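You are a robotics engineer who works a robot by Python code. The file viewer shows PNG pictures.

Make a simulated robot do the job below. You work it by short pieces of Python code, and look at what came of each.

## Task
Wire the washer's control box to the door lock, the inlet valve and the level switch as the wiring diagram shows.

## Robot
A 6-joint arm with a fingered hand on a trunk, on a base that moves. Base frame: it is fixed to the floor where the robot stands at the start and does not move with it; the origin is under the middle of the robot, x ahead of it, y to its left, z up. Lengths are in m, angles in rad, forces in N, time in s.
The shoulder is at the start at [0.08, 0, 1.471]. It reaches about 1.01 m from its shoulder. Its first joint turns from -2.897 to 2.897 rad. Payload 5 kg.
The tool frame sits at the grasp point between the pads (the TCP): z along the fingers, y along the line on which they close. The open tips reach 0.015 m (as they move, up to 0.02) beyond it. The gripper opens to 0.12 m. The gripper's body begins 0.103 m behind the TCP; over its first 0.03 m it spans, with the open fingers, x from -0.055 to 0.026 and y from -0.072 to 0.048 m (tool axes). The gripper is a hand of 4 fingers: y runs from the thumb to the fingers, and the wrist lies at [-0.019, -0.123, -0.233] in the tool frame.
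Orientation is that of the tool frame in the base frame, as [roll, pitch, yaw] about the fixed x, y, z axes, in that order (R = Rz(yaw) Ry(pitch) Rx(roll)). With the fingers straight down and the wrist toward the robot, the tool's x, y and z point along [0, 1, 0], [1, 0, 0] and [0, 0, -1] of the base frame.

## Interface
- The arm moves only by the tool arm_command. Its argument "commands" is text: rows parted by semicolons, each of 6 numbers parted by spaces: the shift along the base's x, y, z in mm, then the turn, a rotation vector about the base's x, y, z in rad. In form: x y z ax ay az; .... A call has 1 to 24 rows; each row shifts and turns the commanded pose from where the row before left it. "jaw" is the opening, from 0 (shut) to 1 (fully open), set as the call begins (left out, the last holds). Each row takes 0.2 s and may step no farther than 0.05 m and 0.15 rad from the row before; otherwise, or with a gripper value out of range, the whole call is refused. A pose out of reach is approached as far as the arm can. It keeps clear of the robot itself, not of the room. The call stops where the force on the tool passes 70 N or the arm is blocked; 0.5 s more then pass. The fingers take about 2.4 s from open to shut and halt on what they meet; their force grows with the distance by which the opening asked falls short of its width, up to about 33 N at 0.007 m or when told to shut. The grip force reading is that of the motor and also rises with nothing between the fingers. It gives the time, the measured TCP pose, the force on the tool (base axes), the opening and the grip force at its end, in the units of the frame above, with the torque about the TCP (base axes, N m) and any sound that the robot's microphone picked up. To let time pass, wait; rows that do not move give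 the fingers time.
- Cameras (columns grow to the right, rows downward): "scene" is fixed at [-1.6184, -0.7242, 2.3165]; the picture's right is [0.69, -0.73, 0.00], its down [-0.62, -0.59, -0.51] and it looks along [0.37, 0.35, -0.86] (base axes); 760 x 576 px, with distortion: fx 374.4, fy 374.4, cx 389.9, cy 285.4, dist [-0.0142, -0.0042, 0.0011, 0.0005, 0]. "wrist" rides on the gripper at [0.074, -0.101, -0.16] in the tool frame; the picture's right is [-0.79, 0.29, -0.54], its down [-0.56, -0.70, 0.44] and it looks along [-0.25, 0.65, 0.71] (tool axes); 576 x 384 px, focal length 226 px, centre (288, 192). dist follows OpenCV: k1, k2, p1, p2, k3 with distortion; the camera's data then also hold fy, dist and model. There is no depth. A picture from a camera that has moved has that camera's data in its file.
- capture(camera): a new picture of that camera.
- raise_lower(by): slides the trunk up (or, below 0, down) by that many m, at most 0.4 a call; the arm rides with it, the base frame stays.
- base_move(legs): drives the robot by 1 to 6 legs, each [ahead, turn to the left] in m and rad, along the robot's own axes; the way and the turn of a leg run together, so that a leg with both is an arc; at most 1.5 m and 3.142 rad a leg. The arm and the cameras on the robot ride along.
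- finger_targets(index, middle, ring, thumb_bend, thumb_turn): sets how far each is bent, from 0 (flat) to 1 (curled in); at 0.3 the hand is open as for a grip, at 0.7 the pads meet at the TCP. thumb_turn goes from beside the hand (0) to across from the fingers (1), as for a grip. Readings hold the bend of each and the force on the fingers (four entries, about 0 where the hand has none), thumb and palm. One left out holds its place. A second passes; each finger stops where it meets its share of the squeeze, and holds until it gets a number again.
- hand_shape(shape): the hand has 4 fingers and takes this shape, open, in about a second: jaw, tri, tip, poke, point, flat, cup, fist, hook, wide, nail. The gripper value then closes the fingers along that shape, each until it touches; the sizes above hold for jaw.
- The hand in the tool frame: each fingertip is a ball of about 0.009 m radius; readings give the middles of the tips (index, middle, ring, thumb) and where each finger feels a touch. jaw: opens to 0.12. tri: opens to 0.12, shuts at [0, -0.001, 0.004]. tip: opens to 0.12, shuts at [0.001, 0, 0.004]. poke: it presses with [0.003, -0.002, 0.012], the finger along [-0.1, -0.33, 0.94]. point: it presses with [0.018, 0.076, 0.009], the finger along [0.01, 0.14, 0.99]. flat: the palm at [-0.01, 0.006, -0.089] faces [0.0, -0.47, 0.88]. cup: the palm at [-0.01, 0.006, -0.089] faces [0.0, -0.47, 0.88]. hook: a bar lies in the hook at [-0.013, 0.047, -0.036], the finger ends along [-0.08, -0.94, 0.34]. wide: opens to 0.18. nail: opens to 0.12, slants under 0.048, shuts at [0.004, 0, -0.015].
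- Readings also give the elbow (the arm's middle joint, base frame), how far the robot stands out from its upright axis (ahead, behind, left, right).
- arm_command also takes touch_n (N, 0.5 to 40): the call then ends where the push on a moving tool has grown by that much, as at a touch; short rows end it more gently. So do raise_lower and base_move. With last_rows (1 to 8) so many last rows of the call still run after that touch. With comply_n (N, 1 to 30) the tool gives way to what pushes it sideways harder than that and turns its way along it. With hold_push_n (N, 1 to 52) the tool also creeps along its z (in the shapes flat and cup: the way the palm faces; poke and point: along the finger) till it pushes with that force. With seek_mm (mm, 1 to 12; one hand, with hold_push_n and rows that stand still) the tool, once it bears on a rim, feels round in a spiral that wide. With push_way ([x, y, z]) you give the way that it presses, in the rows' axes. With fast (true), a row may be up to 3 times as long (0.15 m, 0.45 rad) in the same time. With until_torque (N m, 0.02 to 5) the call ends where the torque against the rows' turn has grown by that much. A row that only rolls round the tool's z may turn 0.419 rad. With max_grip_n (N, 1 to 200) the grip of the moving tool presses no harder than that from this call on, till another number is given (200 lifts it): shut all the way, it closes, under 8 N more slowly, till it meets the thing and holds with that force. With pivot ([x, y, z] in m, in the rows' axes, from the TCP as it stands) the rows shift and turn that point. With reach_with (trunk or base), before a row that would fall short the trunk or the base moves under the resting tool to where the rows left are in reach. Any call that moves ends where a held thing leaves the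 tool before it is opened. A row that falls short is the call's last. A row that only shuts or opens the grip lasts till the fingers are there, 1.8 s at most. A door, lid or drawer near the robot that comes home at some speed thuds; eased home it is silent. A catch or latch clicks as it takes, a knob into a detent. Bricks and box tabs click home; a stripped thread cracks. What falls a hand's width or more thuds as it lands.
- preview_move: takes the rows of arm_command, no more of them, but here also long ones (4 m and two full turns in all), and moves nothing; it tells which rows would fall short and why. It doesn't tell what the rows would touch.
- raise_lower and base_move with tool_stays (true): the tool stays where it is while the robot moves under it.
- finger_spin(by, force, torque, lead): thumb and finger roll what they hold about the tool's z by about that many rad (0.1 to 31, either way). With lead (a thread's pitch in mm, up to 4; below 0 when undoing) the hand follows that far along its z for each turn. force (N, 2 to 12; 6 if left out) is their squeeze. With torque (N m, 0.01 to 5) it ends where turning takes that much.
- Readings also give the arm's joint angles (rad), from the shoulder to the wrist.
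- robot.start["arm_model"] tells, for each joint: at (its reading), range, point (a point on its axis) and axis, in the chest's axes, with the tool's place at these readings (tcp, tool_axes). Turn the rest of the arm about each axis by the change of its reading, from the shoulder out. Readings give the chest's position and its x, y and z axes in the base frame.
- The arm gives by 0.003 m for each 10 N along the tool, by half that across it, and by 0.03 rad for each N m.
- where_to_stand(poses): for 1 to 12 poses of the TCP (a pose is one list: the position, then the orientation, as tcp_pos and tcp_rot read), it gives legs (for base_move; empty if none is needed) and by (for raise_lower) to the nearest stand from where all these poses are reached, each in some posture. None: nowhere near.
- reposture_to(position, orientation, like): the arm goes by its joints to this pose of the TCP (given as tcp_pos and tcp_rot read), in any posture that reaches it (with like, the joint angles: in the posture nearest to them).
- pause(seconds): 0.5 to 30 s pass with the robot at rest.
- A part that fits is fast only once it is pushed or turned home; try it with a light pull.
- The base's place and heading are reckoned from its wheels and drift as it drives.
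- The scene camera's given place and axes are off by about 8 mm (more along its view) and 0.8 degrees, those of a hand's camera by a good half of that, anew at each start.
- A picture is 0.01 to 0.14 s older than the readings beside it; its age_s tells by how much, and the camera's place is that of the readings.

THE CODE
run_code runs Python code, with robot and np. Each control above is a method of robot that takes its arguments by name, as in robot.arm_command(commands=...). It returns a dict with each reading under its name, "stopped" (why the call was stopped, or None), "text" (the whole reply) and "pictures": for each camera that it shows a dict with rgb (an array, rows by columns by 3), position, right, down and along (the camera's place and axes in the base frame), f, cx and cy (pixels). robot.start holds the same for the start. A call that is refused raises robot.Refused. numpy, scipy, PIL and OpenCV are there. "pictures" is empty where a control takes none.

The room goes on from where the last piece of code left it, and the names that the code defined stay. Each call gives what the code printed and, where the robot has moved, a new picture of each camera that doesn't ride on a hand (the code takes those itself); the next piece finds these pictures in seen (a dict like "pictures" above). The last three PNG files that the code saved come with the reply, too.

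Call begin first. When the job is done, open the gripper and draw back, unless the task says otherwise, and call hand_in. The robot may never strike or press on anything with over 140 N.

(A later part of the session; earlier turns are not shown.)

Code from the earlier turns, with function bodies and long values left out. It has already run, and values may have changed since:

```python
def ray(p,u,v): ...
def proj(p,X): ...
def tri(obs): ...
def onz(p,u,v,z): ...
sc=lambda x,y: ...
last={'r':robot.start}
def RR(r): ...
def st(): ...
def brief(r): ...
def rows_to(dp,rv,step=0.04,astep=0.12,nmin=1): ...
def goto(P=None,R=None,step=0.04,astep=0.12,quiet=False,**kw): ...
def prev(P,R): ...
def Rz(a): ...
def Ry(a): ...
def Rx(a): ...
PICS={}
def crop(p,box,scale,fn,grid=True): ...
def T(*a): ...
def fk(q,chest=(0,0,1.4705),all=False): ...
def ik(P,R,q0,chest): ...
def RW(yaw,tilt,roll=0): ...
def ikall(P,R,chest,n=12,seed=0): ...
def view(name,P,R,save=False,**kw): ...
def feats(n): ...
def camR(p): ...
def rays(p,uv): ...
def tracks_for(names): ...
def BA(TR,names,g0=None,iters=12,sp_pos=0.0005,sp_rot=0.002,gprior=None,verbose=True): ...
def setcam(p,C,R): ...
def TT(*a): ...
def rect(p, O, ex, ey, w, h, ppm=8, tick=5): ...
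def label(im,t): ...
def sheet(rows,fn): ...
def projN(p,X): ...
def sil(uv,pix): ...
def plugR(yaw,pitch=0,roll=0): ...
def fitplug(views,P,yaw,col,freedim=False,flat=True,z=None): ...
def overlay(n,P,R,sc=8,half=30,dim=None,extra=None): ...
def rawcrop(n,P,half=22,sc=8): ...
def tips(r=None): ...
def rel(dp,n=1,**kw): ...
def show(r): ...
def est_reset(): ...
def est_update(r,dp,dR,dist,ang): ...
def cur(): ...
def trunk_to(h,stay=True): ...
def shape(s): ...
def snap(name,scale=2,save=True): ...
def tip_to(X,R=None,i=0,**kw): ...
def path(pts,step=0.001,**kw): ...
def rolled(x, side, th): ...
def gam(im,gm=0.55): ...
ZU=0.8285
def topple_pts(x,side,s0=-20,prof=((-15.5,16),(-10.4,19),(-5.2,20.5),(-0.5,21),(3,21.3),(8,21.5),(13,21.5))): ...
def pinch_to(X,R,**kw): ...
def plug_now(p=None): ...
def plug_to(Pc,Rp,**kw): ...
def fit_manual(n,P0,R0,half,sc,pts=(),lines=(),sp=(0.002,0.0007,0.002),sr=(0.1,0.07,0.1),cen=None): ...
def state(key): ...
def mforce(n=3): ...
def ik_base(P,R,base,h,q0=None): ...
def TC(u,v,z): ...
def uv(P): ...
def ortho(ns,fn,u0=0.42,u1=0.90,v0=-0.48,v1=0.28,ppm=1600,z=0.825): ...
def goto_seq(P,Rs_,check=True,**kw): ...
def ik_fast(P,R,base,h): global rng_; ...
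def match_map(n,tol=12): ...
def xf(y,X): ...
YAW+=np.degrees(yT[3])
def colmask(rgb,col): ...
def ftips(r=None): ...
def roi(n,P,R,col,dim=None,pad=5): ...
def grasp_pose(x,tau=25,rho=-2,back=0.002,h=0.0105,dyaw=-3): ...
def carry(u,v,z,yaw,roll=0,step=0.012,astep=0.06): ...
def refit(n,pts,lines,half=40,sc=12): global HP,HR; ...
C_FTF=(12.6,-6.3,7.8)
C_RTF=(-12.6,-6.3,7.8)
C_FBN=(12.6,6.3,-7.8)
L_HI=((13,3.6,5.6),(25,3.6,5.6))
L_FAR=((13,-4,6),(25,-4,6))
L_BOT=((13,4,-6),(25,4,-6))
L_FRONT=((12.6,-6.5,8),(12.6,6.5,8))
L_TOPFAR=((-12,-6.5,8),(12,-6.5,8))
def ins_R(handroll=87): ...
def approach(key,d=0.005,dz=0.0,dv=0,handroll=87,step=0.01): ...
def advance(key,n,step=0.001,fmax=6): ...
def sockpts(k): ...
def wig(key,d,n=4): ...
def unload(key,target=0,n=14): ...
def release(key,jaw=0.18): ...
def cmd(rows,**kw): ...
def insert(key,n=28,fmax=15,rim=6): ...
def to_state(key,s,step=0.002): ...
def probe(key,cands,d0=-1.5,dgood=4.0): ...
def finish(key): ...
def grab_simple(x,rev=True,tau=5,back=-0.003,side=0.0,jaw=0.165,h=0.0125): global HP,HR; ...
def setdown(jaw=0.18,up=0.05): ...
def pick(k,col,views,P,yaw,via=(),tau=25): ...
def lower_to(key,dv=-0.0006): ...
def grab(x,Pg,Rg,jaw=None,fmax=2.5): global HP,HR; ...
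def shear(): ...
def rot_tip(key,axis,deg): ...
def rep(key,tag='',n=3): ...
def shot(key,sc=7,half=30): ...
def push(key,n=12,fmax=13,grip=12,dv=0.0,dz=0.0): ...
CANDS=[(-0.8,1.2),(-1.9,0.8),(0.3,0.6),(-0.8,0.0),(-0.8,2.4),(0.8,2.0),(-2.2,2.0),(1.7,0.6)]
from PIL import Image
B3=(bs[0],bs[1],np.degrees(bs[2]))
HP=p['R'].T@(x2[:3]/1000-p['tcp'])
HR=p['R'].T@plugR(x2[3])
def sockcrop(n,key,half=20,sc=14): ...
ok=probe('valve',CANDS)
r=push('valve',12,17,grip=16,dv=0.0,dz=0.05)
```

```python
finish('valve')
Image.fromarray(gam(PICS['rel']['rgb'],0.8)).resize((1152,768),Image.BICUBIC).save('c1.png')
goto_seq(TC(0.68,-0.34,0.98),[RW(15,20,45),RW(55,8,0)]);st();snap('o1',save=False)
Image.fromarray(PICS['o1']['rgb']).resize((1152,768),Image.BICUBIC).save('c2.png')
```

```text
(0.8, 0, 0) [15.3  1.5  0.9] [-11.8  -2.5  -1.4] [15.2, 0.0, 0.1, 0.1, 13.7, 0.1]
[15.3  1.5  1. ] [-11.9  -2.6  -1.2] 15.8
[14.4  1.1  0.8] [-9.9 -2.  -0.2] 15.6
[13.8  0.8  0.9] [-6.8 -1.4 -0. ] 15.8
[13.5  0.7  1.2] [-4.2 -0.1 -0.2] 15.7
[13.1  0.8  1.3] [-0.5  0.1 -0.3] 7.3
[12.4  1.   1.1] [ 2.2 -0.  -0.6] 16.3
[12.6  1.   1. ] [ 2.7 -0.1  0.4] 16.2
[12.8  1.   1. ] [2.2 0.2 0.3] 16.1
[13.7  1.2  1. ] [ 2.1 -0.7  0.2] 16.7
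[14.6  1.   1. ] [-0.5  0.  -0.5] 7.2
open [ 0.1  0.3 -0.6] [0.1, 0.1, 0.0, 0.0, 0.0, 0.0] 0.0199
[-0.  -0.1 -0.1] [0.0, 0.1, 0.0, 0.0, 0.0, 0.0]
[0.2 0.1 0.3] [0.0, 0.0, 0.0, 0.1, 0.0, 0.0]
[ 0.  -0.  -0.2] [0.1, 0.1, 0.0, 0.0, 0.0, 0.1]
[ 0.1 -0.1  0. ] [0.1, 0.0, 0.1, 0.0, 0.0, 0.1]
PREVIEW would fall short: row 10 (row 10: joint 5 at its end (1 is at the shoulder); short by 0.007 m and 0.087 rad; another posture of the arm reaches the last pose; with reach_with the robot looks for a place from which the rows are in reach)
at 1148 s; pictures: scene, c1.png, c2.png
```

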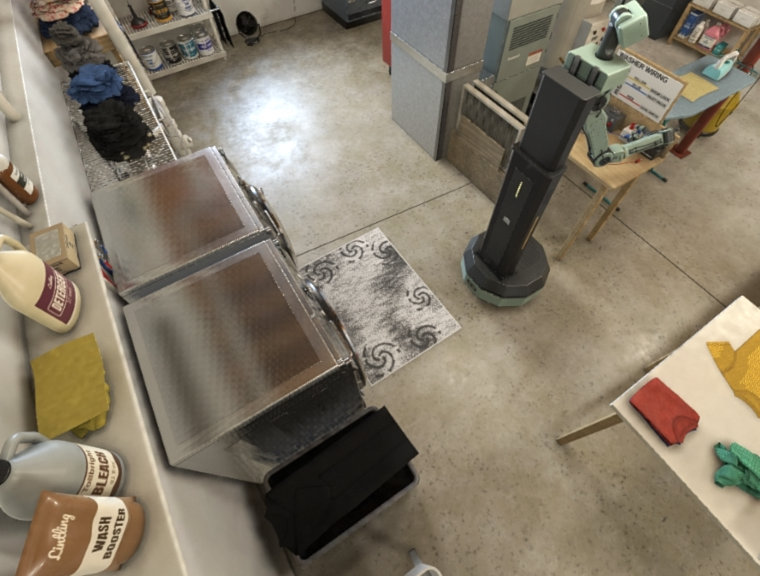

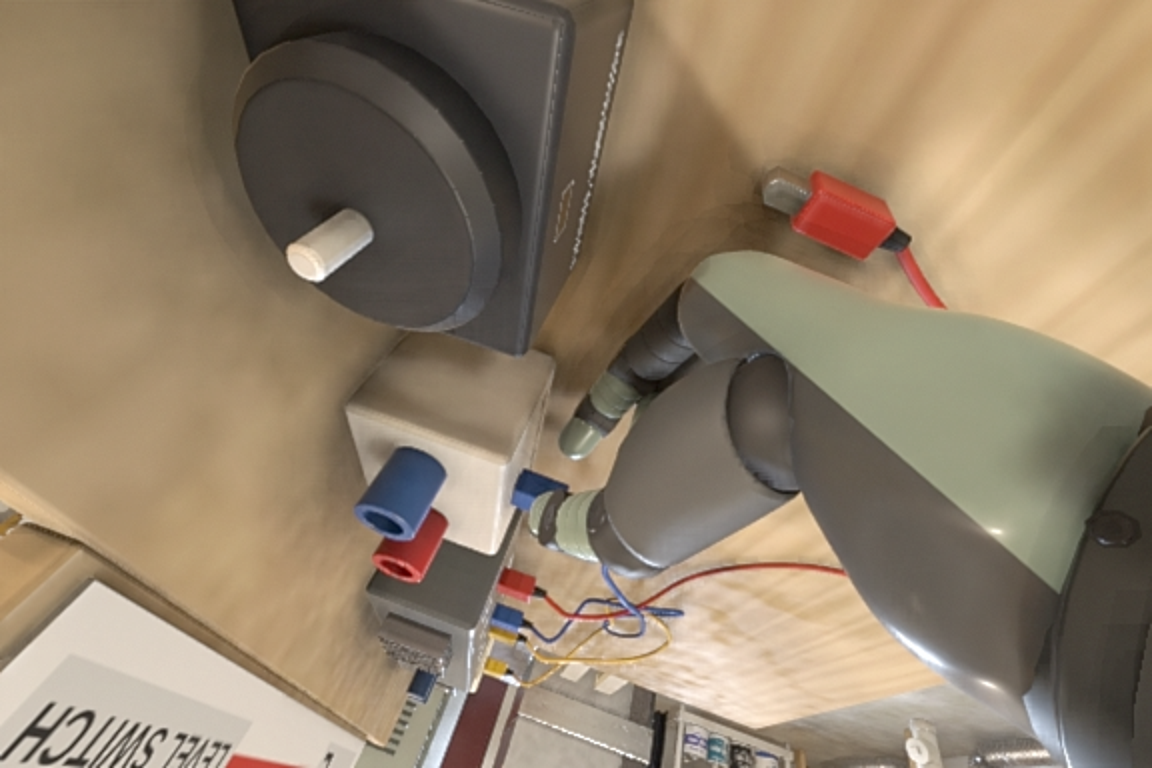

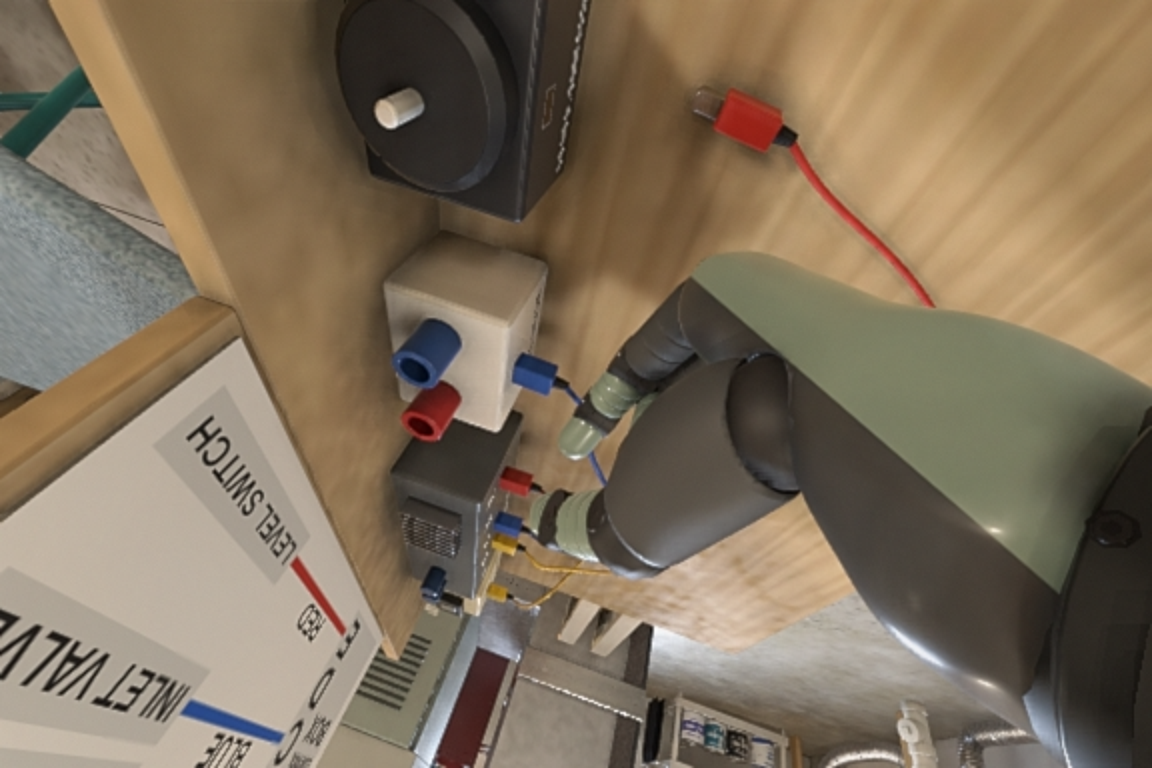

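```python
x,c=fitplug(['o1','o3'],TC(0.75,-0.396,ZU),YAW,'red',z=ZU);print(x[:4],c,uv(x[:3]/1000))
Pg,Rg=grasp_pose(x,dyaw=-2,back=0.002)
for h in (1.3,1.37,1.42,1.46):
    out=[ik_fast(Pg,Rg,B3,h)[0].round(2)]
    for (u_,z_,ro) in [(0.74,0.875,20),(0.74,0.895,55),(0.75,0.895,88),(0.815,0.87,88)]:
        R=plugR(YAW,0,ro)@HR.T;q,e=ik_fast(TC(u_,-0.39,z_)-R@HP,R,B3,h);out.append(q.round(2) if e<1e-3 else None)
    print(h,*out)
sheet([[overlay(n,x[:3]/1000,plugR(x[3]),8,36) for n in ('o1','o3')]],'c1.png')
```

```text
[ 637.7724 -556.533   828.5     -21.5976] 14.718884584437614 [ 0.748  -0.3961  0.8285]
1.3 [-0.06  0.37  0.    1.6  -0.76 -1.67  1.74] [ 0.18  0.4   0.    1.83 -0.18 -1.83  1.52] [ 0.45  0.49  0.    1.65  0.48 -1.92  1.66] [ 0.59  0.56  0.    1.21  0.99 -1.84  1.67] [ 0.53  0.75  0.    0.8   0.96 -1.66  1.51]
1.37 [-0.06  0.34  0.    1.45 -0.76 -1.54  1.87] [ 0.18  0.32  0.    1.72 -0.18 -1.65  1.56] [ 0.45  0.43  0.    1.53  0.46 -1.76  1.58] [ 0.59  0.57  0.    1.01  0.96 -1.72  1.5 ] [ 0.53  0.94  0.    0.21  0.97 -1.43  1.18]
1.42 [-0.06  0.33  0.    1.31 -0.77 -1.43  1.97] [ 0.18  0.29  0.    1.62 -0.18 -1.52  1.58] [ 0.45  0.4   0.    1.42  0.45 -1.64  1.52] [ 0.59  0.6   0.    0.79  0.94 -1.62  1.35] None
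1.46 [-0.06  0.34  0.    1.17 -0.78 -1.34  2.06] [ 0.18  0.27  0.    1.53 -0.18 -1.41  1.6 ] [ 0.45  0.39  0.    1.32  0.45 -1.54  1.47] [ 0.59  0.69  0.    0.49  0.95 -1.5   1.18] None
at 1148 s; pictures: c1.png
```

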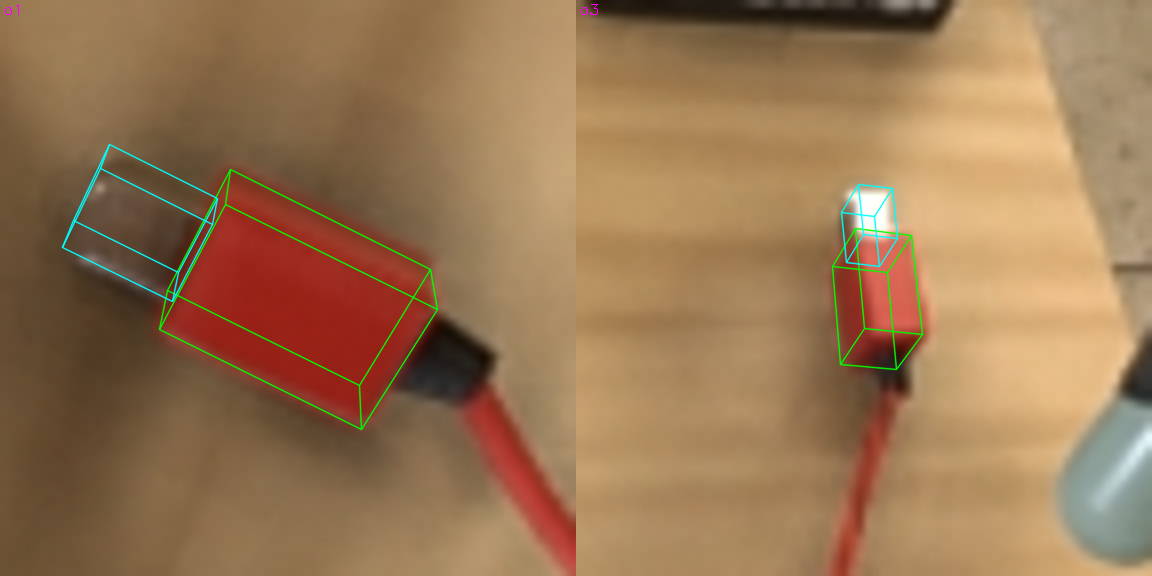

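```python
goto_seq(TC(0.73,-0.38,0.93),[RW(YAW-3,25,40),RW(YAW-8,25,0)])
st();snap('o2',save=False)
x=pick('r2','red',['o1','o3'],x[:3]/1000,x[3])
```

```text
t 1152.0 pos [ 0.623  -0.5355  0.9304] rot [ 3.139 -0.433 -0.367] F [0.3, 0.1, -0.5] gap 0.0199 g 0.0 stop None
   q [-0.07  0.34  0.    1.75 -0.73 -1.74  1.65] elbow [0.2504, -0.3281, 0.9987]
[ 637.7724 -556.533   828.5     -21.5976] 14.718884584240774 [ 0.748  -0.3961  0.8285]
t 1153.8 pos [ 0.6325 -0.5558  0.8679] rot [ 3.103 -0.443 -0.409] F [1.1, 0.3, 0.1] gap 0.0199 g 0.1 stop None
   q [-0.06  0.34  0.    1.54 -0.76 -1.61  1.81] elbow [0.2492, -0.3271, 1.0011]
[ 636.9117 -556.682   828.5     -20.8619] 27.744752734287932
at 1156 s; pictures: scene, c1.png
```

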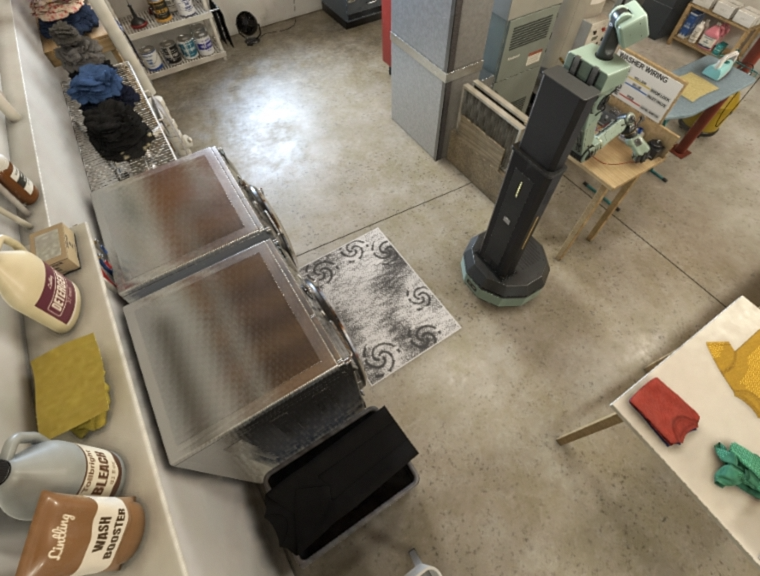

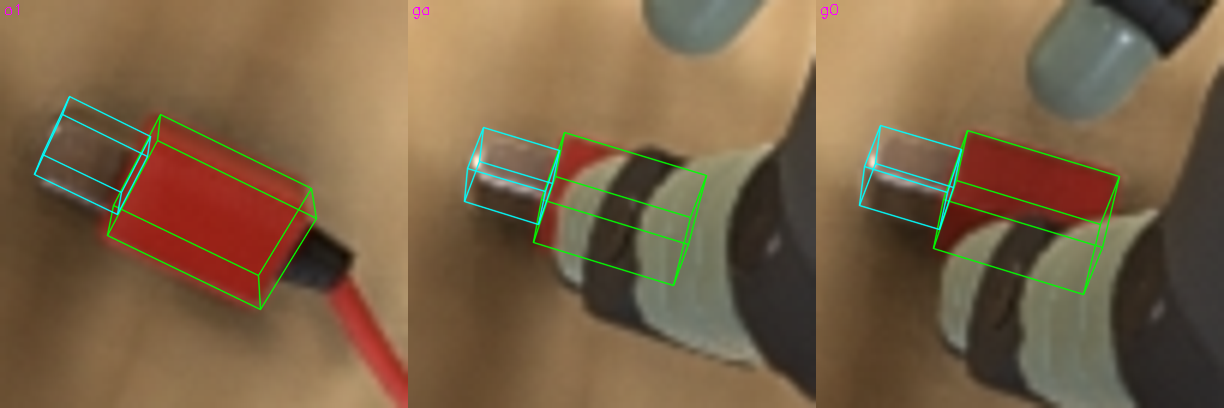

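```python
Pg,Rg=grasp_pose(x,dyaw=-2,back=0.003);grab(x,Pg,Rg,fmax=1.0);print(shear())
```

```text
[0.0144 0.0137] [0.1 0.6 1. ] [0.0, 0.0, 0.1, 0.1, 1.0, 0.0]
t 1160.7 pos [ 0.6325 -0.5545  0.8375] rot [ 3.1   -0.432 -0.39 ] F [0.3, 0.0, 0.4] gap 0.01 g 6.1 stop None
   ff [5.4, 0.0, 0.1, 0.0, 5.5, 0.1] tips [[0.6297, -0.5694, 0.8346], [0.6397, -0.5406, 0.8343]] {'mean force': [0.11, -0.09, -0.21], 'touch': [[0.0022, 0.007, 0.0053], None, None, [0.0008, -0.0077, 0.0036]]}
[[0.0016, 0.0147, 0.0045], [-0.0001, -0.0157, 0.0028]]
t 1162.7 pos [ 0.6323 -0.5553  0.8483] rot [ 3.1   -0.432 -0.39 ] F [-0.1, -0.6, 0.2] gap 0.01 g 6.5 stop None
   ff [5.4, 0.0, 0.1, 0.0, 5.4, 0.0] tips [[0.6295, -0.5702, 0.8454], [0.6395, -0.5414, 0.8451]] {'mean force': [0.21, -0.23, -0.1], 'touch': [[0.0022, 0.0073, 0.006], None, None, [0.0014, -0.0072, 0.0042]]}
[[0.0016, 0.0147, 0.0045], [-0.0001, -0.0157, 0.0028]]
HP [ 0.0009 -0.0011  0.0104]
1.7
at 1163 s; pictures: scene, c1.png, c2.png
```

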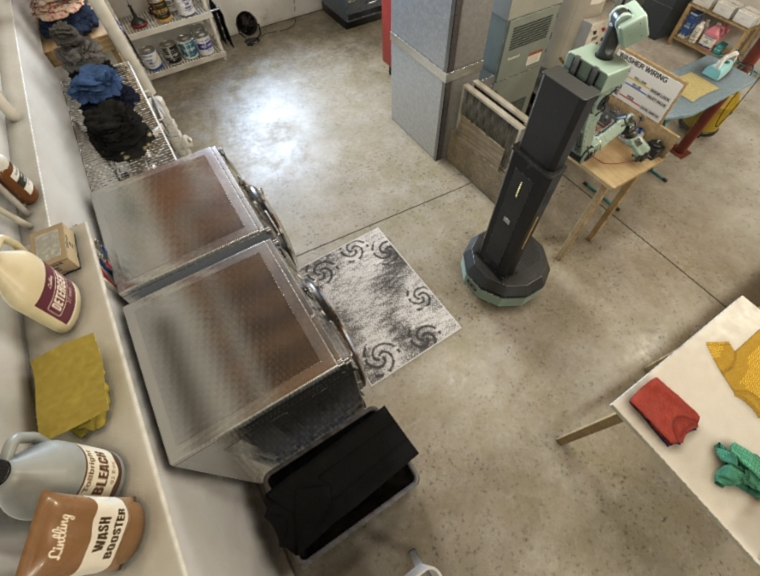

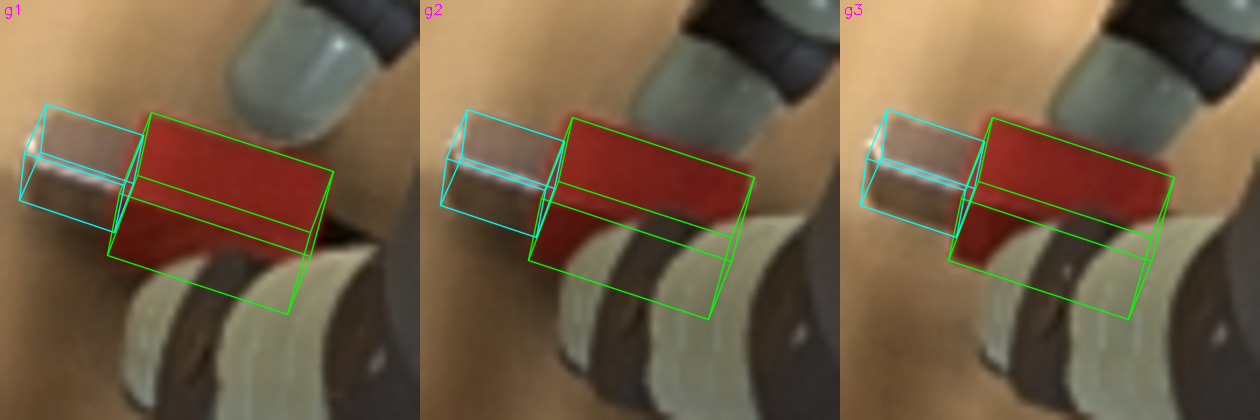

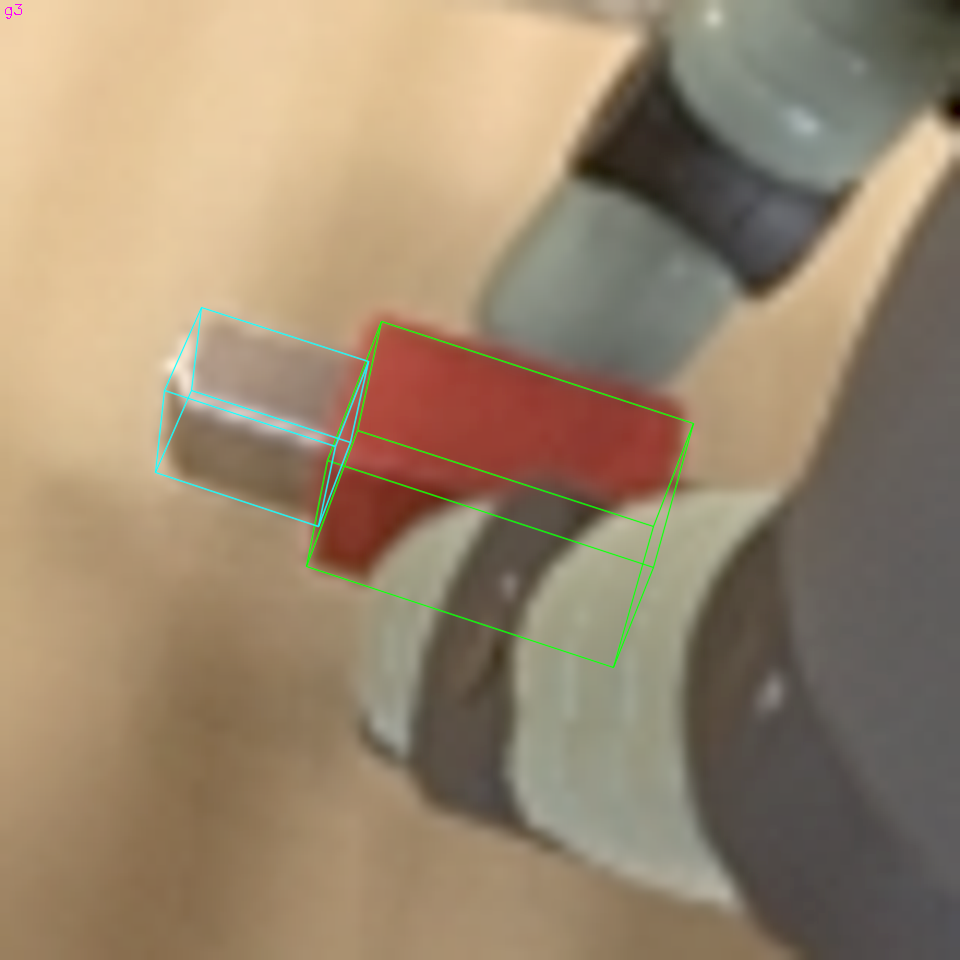

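```python
im=refit('g3',[(C_FTF,(378,313)),(C_RTF,(690,405)),(C_FBN,(305,562))],[(*L_HI,(200,405)),(*L_HI,(320,440)),(*L_FAR,(225,318)),(*L_FAR,(345,350)),(*L_BOT,(185,473)),(*L_BOT,(295,508)),(*L_TOPFAR,(440,328)),(*L_TOPFAR,(660,392)),(*L_FRONT,(348,380))])
carry(0.74,-0.39,0.875,0,20);print(mforce(2),last['r']['grasp_force'],shear())
carry(0.74,-0.39,0.895,0,55);print(mforce(2),last['r']['grasp_force'],shear())
st();snap('h0',save=False)
trunk_to(1.31)
carry(0.75,-0.39,0.895,0,88);print(mforce(2),last['r']['grasp_force'],shear(),ftips().tolist())
st();snap('g3',save=False);Image.fromarray(gam(overlay('g3',*plug_now(PICS['g3']),12,40),0.7)).save('c2.png')
Image.fromarray(PICS['g3']['rgb']).resize((1152,768),Image.BICUBIC).save('c3.png')
sheet([[gam(sockcrop('h0','level'),0.6),gam(sockcrop('g3','level'),0.6)]],'c1.png')
```

```text
d [ 0.36 -0.02  1.06] [-3.   0.6  2.3] res [1.  0.5 0.1 0.1 0.8 1.5 0.3 0.6 0.6 0.3 1.1 0.3 0.7 0.3 0.5]
HP [ 0.0017 -0.0005  0.0096] hand rel plug (roll,-tilt,yaw) [  0.9 -25.3  -4.4]
t 1164.5 pos [ 0.6261 -0.548   0.881 ] rot [-2.749 -0.384 -0.464] F [-0.8, 0.5, -0.6] gap 0.01 g 6.6 stop None
   q [ 0.13  0.33  0.    1.72 -0.28 -1.68  1.62] elbow [0.2338, -0.3587, 0.9969]
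[-0.2474  0.0036 -0.1   ] 6.5 1.7
t 1167.7 pos [ 0.6251 -0.5563  0.899 ] rot [-2.144 -0.186 -0.653] F [-0.3, -0.5, 0.1] gap 0.01 g 6.8 stop None
   q [ 0.42  0.43  0.    1.57  0.36 -1.8   1.64] elbow [0.242, -0.4198, 1.0161]
[ 0.1304 -0.2056 -0.15  ] 5.6 1.7
chest [0.0029, -0.2763, 1.3114] None
t 1172.7 pos [ 0.6337 -0.557   0.8947] rot [-1.621  0.057 -0.678] F [-0.5, 0.0, -0.6] gap 0.0099 g 6.5 stop None
   q [ 0.57  0.56  0.    1.24  0.91 -1.87  1.71] elbow [0.2491, -0.4781, 0.9916]
[-0.2991  0.618  -0.36  ] 5.6 1.7 [[0.0016, 0.0147, 0.0045], [-0.0001, -0.0157, 0.0028]]
at 1174 s; pictures: scene, c2.png, c3.png, c1.png
```

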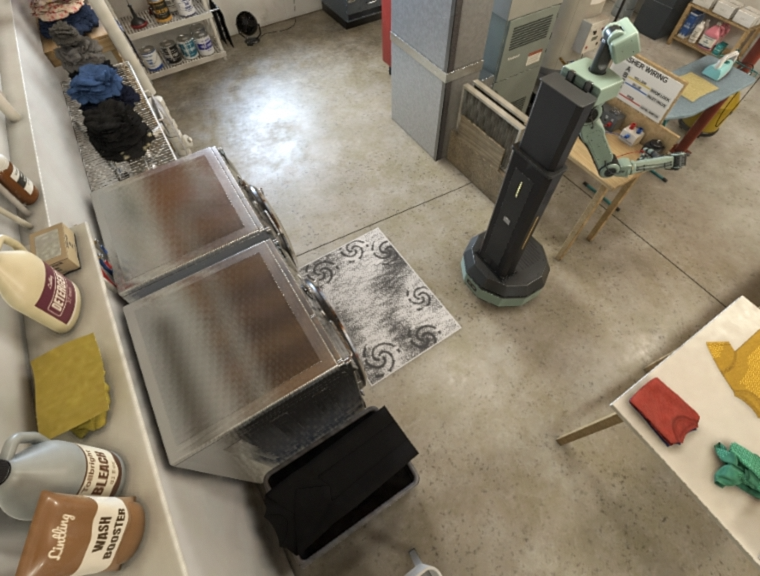

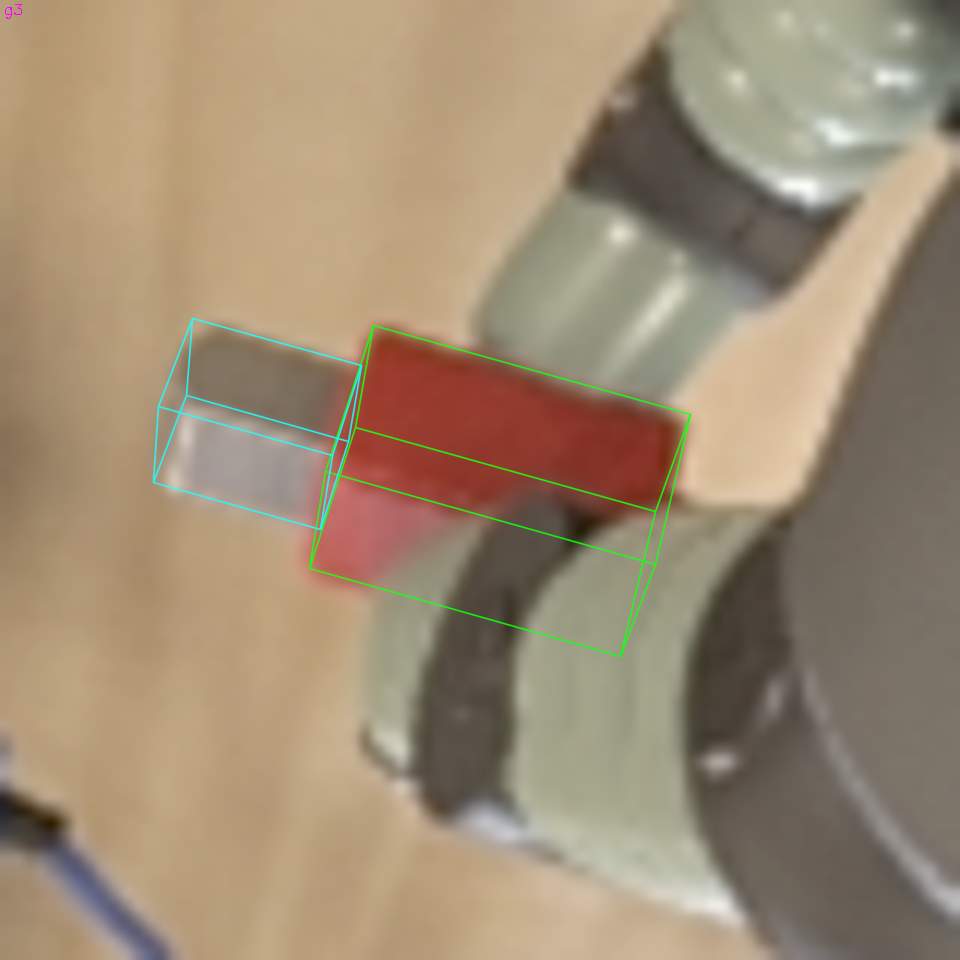

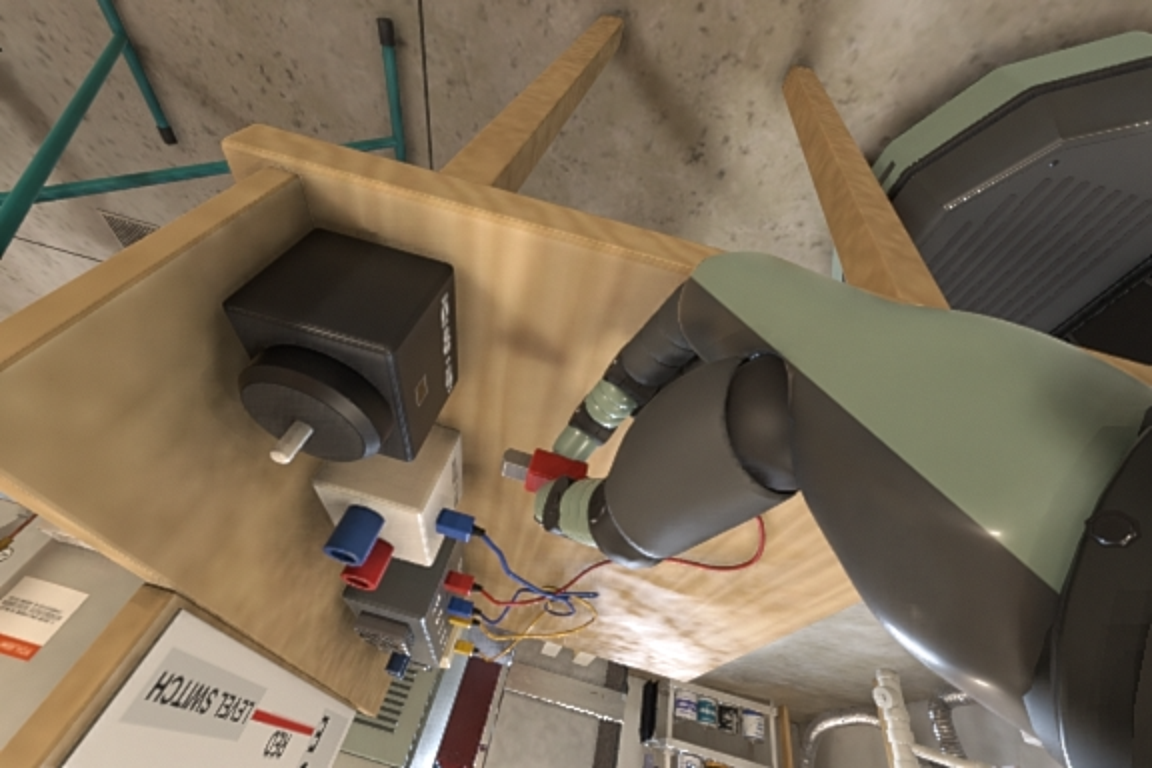

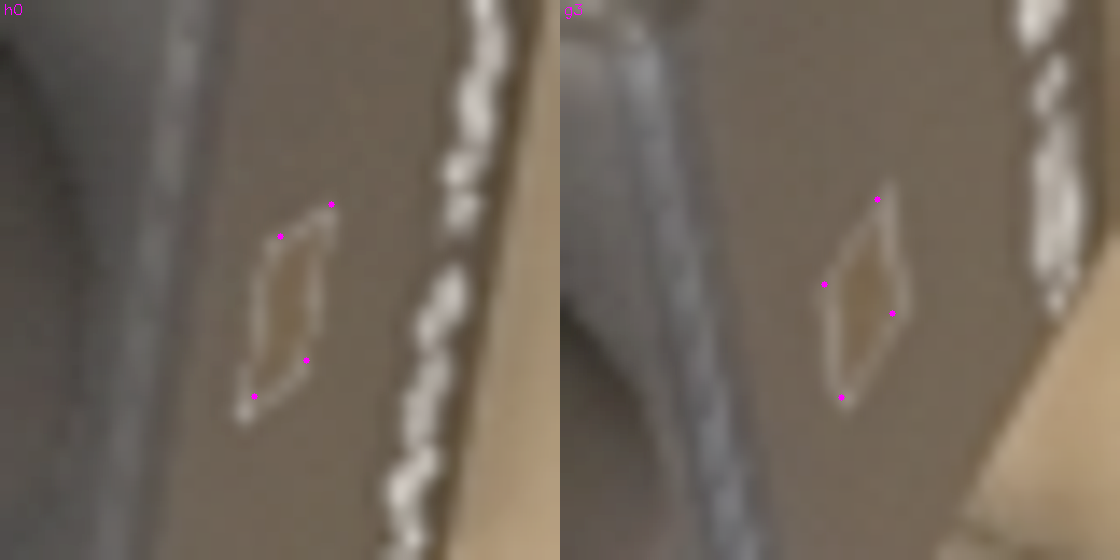

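```python
key='level'
approach(key,0.03,0.012,0,handroll=89.5);approach(key,0.006,0.006,0,handroll=89.5,step=0.006)
for i in range(3):
    rel([0,0,-0.0018]);F=mforce(2);print(state(key).round(1),F.round(1),last['r']['finger forces'])
    if F[2]>2: break
snap('h0',save=False)
Image.fromarray(gam(overlay('h0',*plug_now(),12,40,extra=sockpts(key)),0.6)).save('c1.png')
cmd(['0 0 0 0 0 0'],max_grip_n=14)
ok=probe(key,[(0.3,0.8),(1.7,0.6),(-1.0,1.0),(0.5,2.0),(0.5,-0.5)]);print(ok)
rep(key);Image.fromarray(shot(key,12,40)).save('c2.png')
```

```text
t 1174.7 pos [ 0.654  -0.5634  0.882 ] rot [-1.608  0.067 -0.671] F [-0.2, -0.5, 0.3] gap 0.0099 g 6.2 stop None
   q [ 0.56  0.62  0.    1.09  0.9  -1.8   1.65] elbow [0.2681, -0.4895, 1.008]
t 1176.0 pos [ 0.6776 -0.5666  0.8762] rot [-1.608  0.068 -0.669] F [-0.1, 0.2, -0.2] gap 0.0099 g 6.2 stop None
   q [ 0.54  0.69  0.    0.95  0.89 -1.74  1.61] elbow [0.2883, -0.4974, 1.0267]
[-5.6  1.1  4.4] [-0.4 -0.5  0.1] [5.5, 0.0, 0.0, 0.0, 5.2, 0.0]
[-5.9  1.   3. ] [0.4 0.  0.1] [5.4, 0.0, 0.0, 0.0, 5.3, 0.1]
[-5.4  0.1  0.6] [-0.3  0.2 -0.4] [5.4, 0.0, 0.1, 0.0, 5.3, 0.0]
(0.3, 0.8) [4.2 0.8 1.6] [-3.1 -0.2 -0.5] free depth 3.2 [0.0, 0.1]
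True
 [4.3 0.8 1.7] [-2.4 -0.4 -0.9] g 14.8 sh 2.2 [0.1, 0.0] 0.1
at 1188 s; pictures: scene, c1.png, c2.png
```

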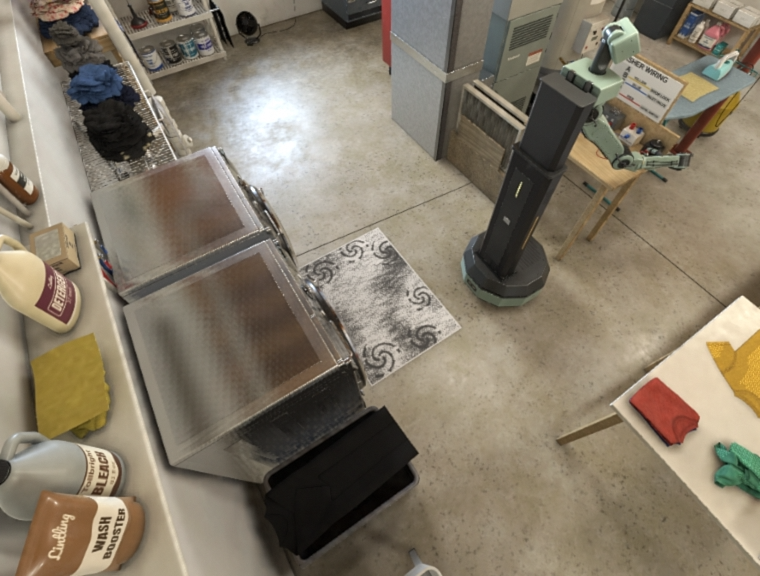

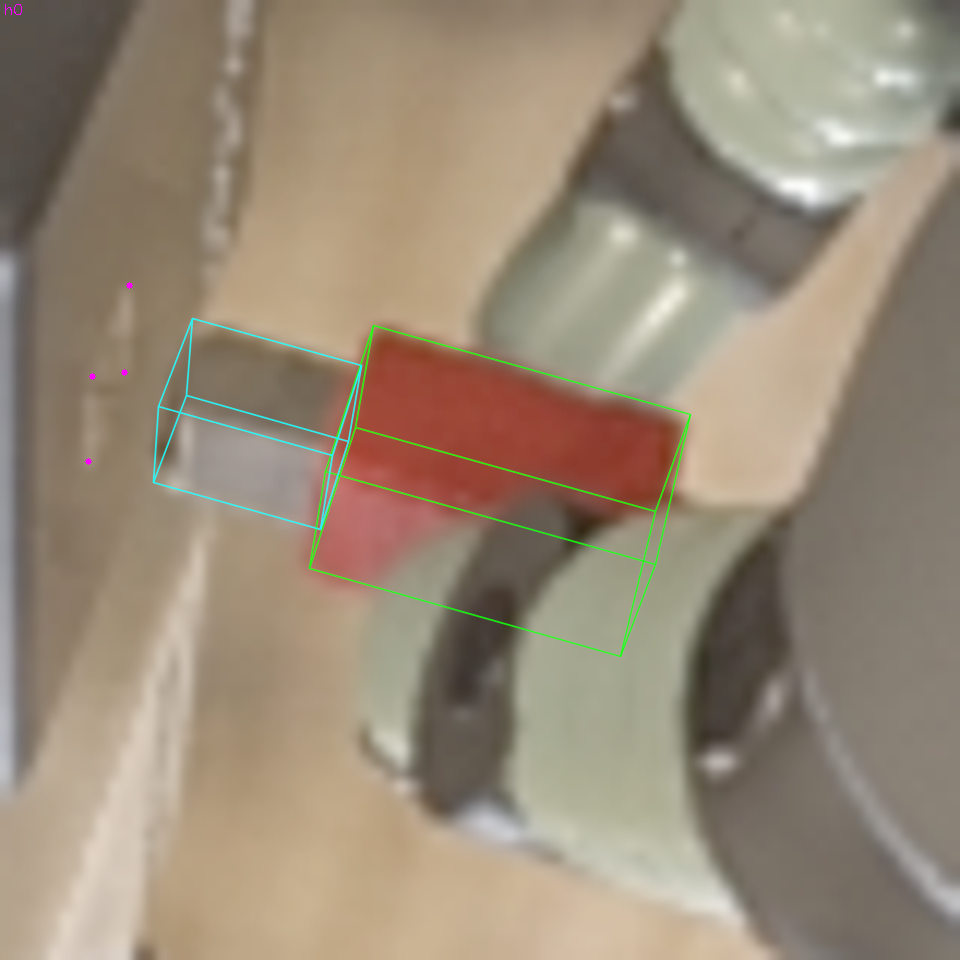

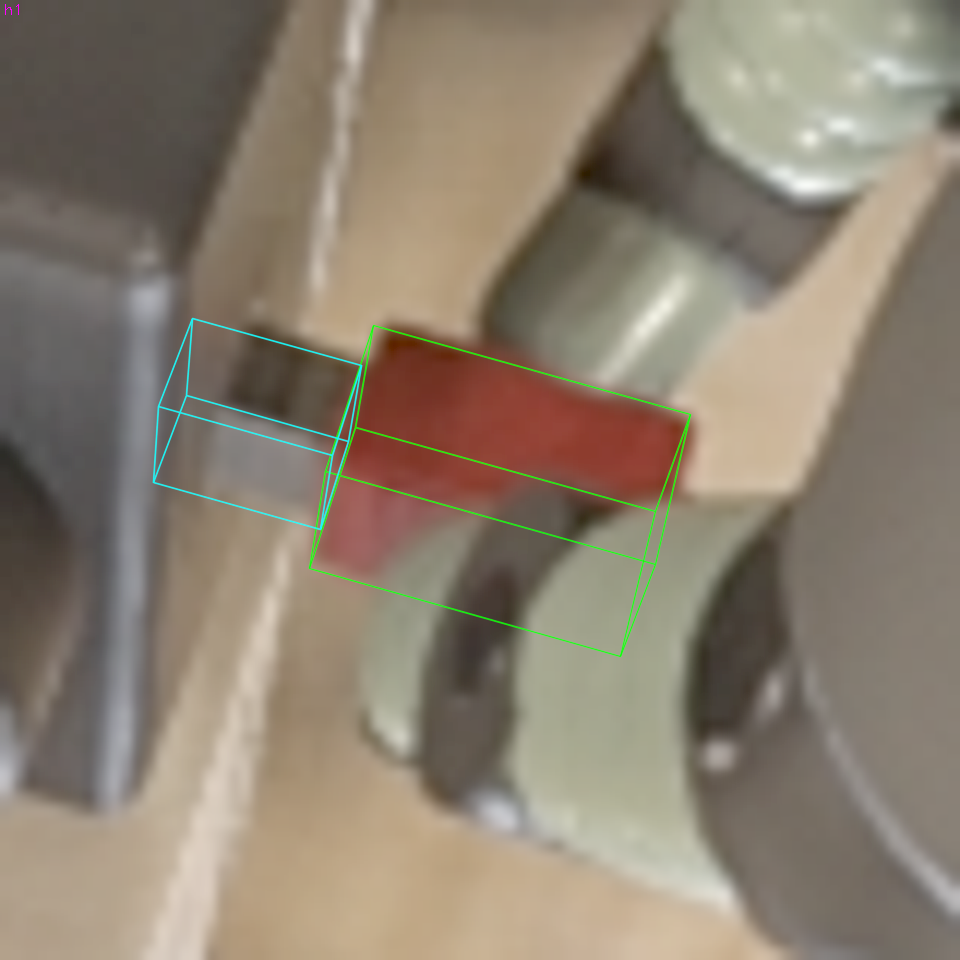

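```python
r=push('level',7,8,grip=14,dv=0.0,dz=0.0);print(r)
Image.fromarray(shot('level',12,40)).save('c2.png')
```

```text
[5.  0.9 1.8] [-2.8 -0.3 -0.6] g 14.0 sh 2.2 [0.1, 0.0] 0.0
 [5.2 0.7 2. ] [-3.7 -0.8 -0.6] g 13.9 sh 2.2 [0.0, 0.0] 0.0
 [6.2 1.1 1.9] [-2.7 -0.4 -0.4] g 14.0 sh 2.2 [0.1, 0.0] 0.0
 [7.  1.3 1.5] [-3.3 -0.4 -0.6] g 14.0 sh 2.2 [0.1, 0.1] 0.0
 [7.6 1.2 1.2] [-4.2 -0.8 -0.4] g 14.1 sh 2.2 [0.0, 0.0] 0.1
 [8.2 0.7 1.4] [-5.9 -0.7 -0.7] g 13.6 sh 2.2 [0.0, 0.0] 0.0
 [8.8 0.5 1.5] [-6.8 -0.6 -0.9] g 14.2 sh 2.2 [0.1, 0.0] 0.0
False
at 1197 s; pictures: scene, c1.png, c2.png
```

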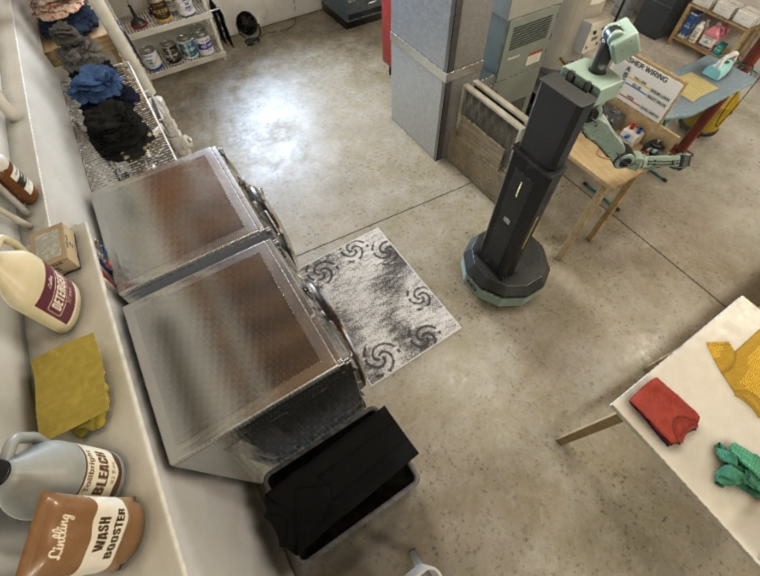

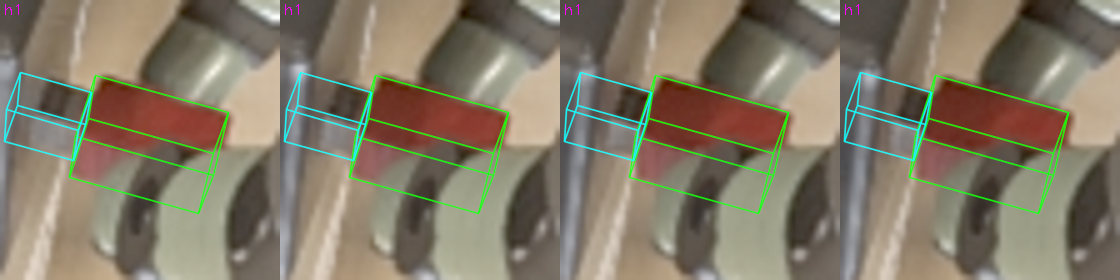

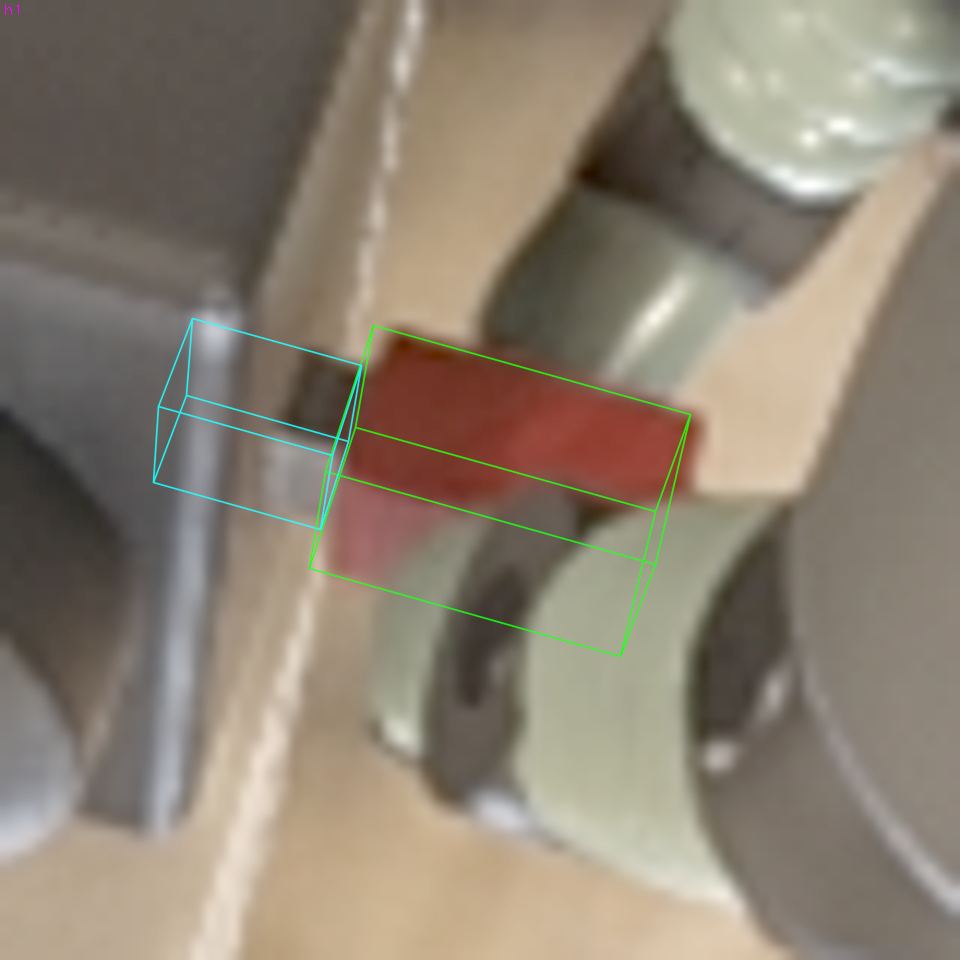

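```python
r=push('level',12,17,grip=16,dv=-0.03,dz=0.0);print(r)
Image.fromarray(shot('level',12,40)).save('c2.png')
```

```text
[9.4 0.4 1.9] [-9.2 -1.2 -0.7] g 15.5 sh 2.8 [0.0, 0.0] 0.1
 [10.1  0.3  2.2] [-10.3  -1.5  -0.7] g 15.5 sh 2.8 [0.0, 0.1] 0.1
 [10.5 -0.1  1.7] [-11.1  -1.3  -0.3] g 16.2 sh 2.8 [0.0, 0.1] 0.1
 [10.9 -0.2  1.6] [-12.2  -1.8  -1. ] g 16.3 sh 1.3 [0.0, 0.0] 0.0
  >> heard: snap
 [12.3  0.1  1.5] [-9.  -1.1 -0.2] g 15.9 sh 2.1 [0.1, 0.0] 0.0
snapped
True
at 1203 s; pictures: scene, c1.png, c2.png
```

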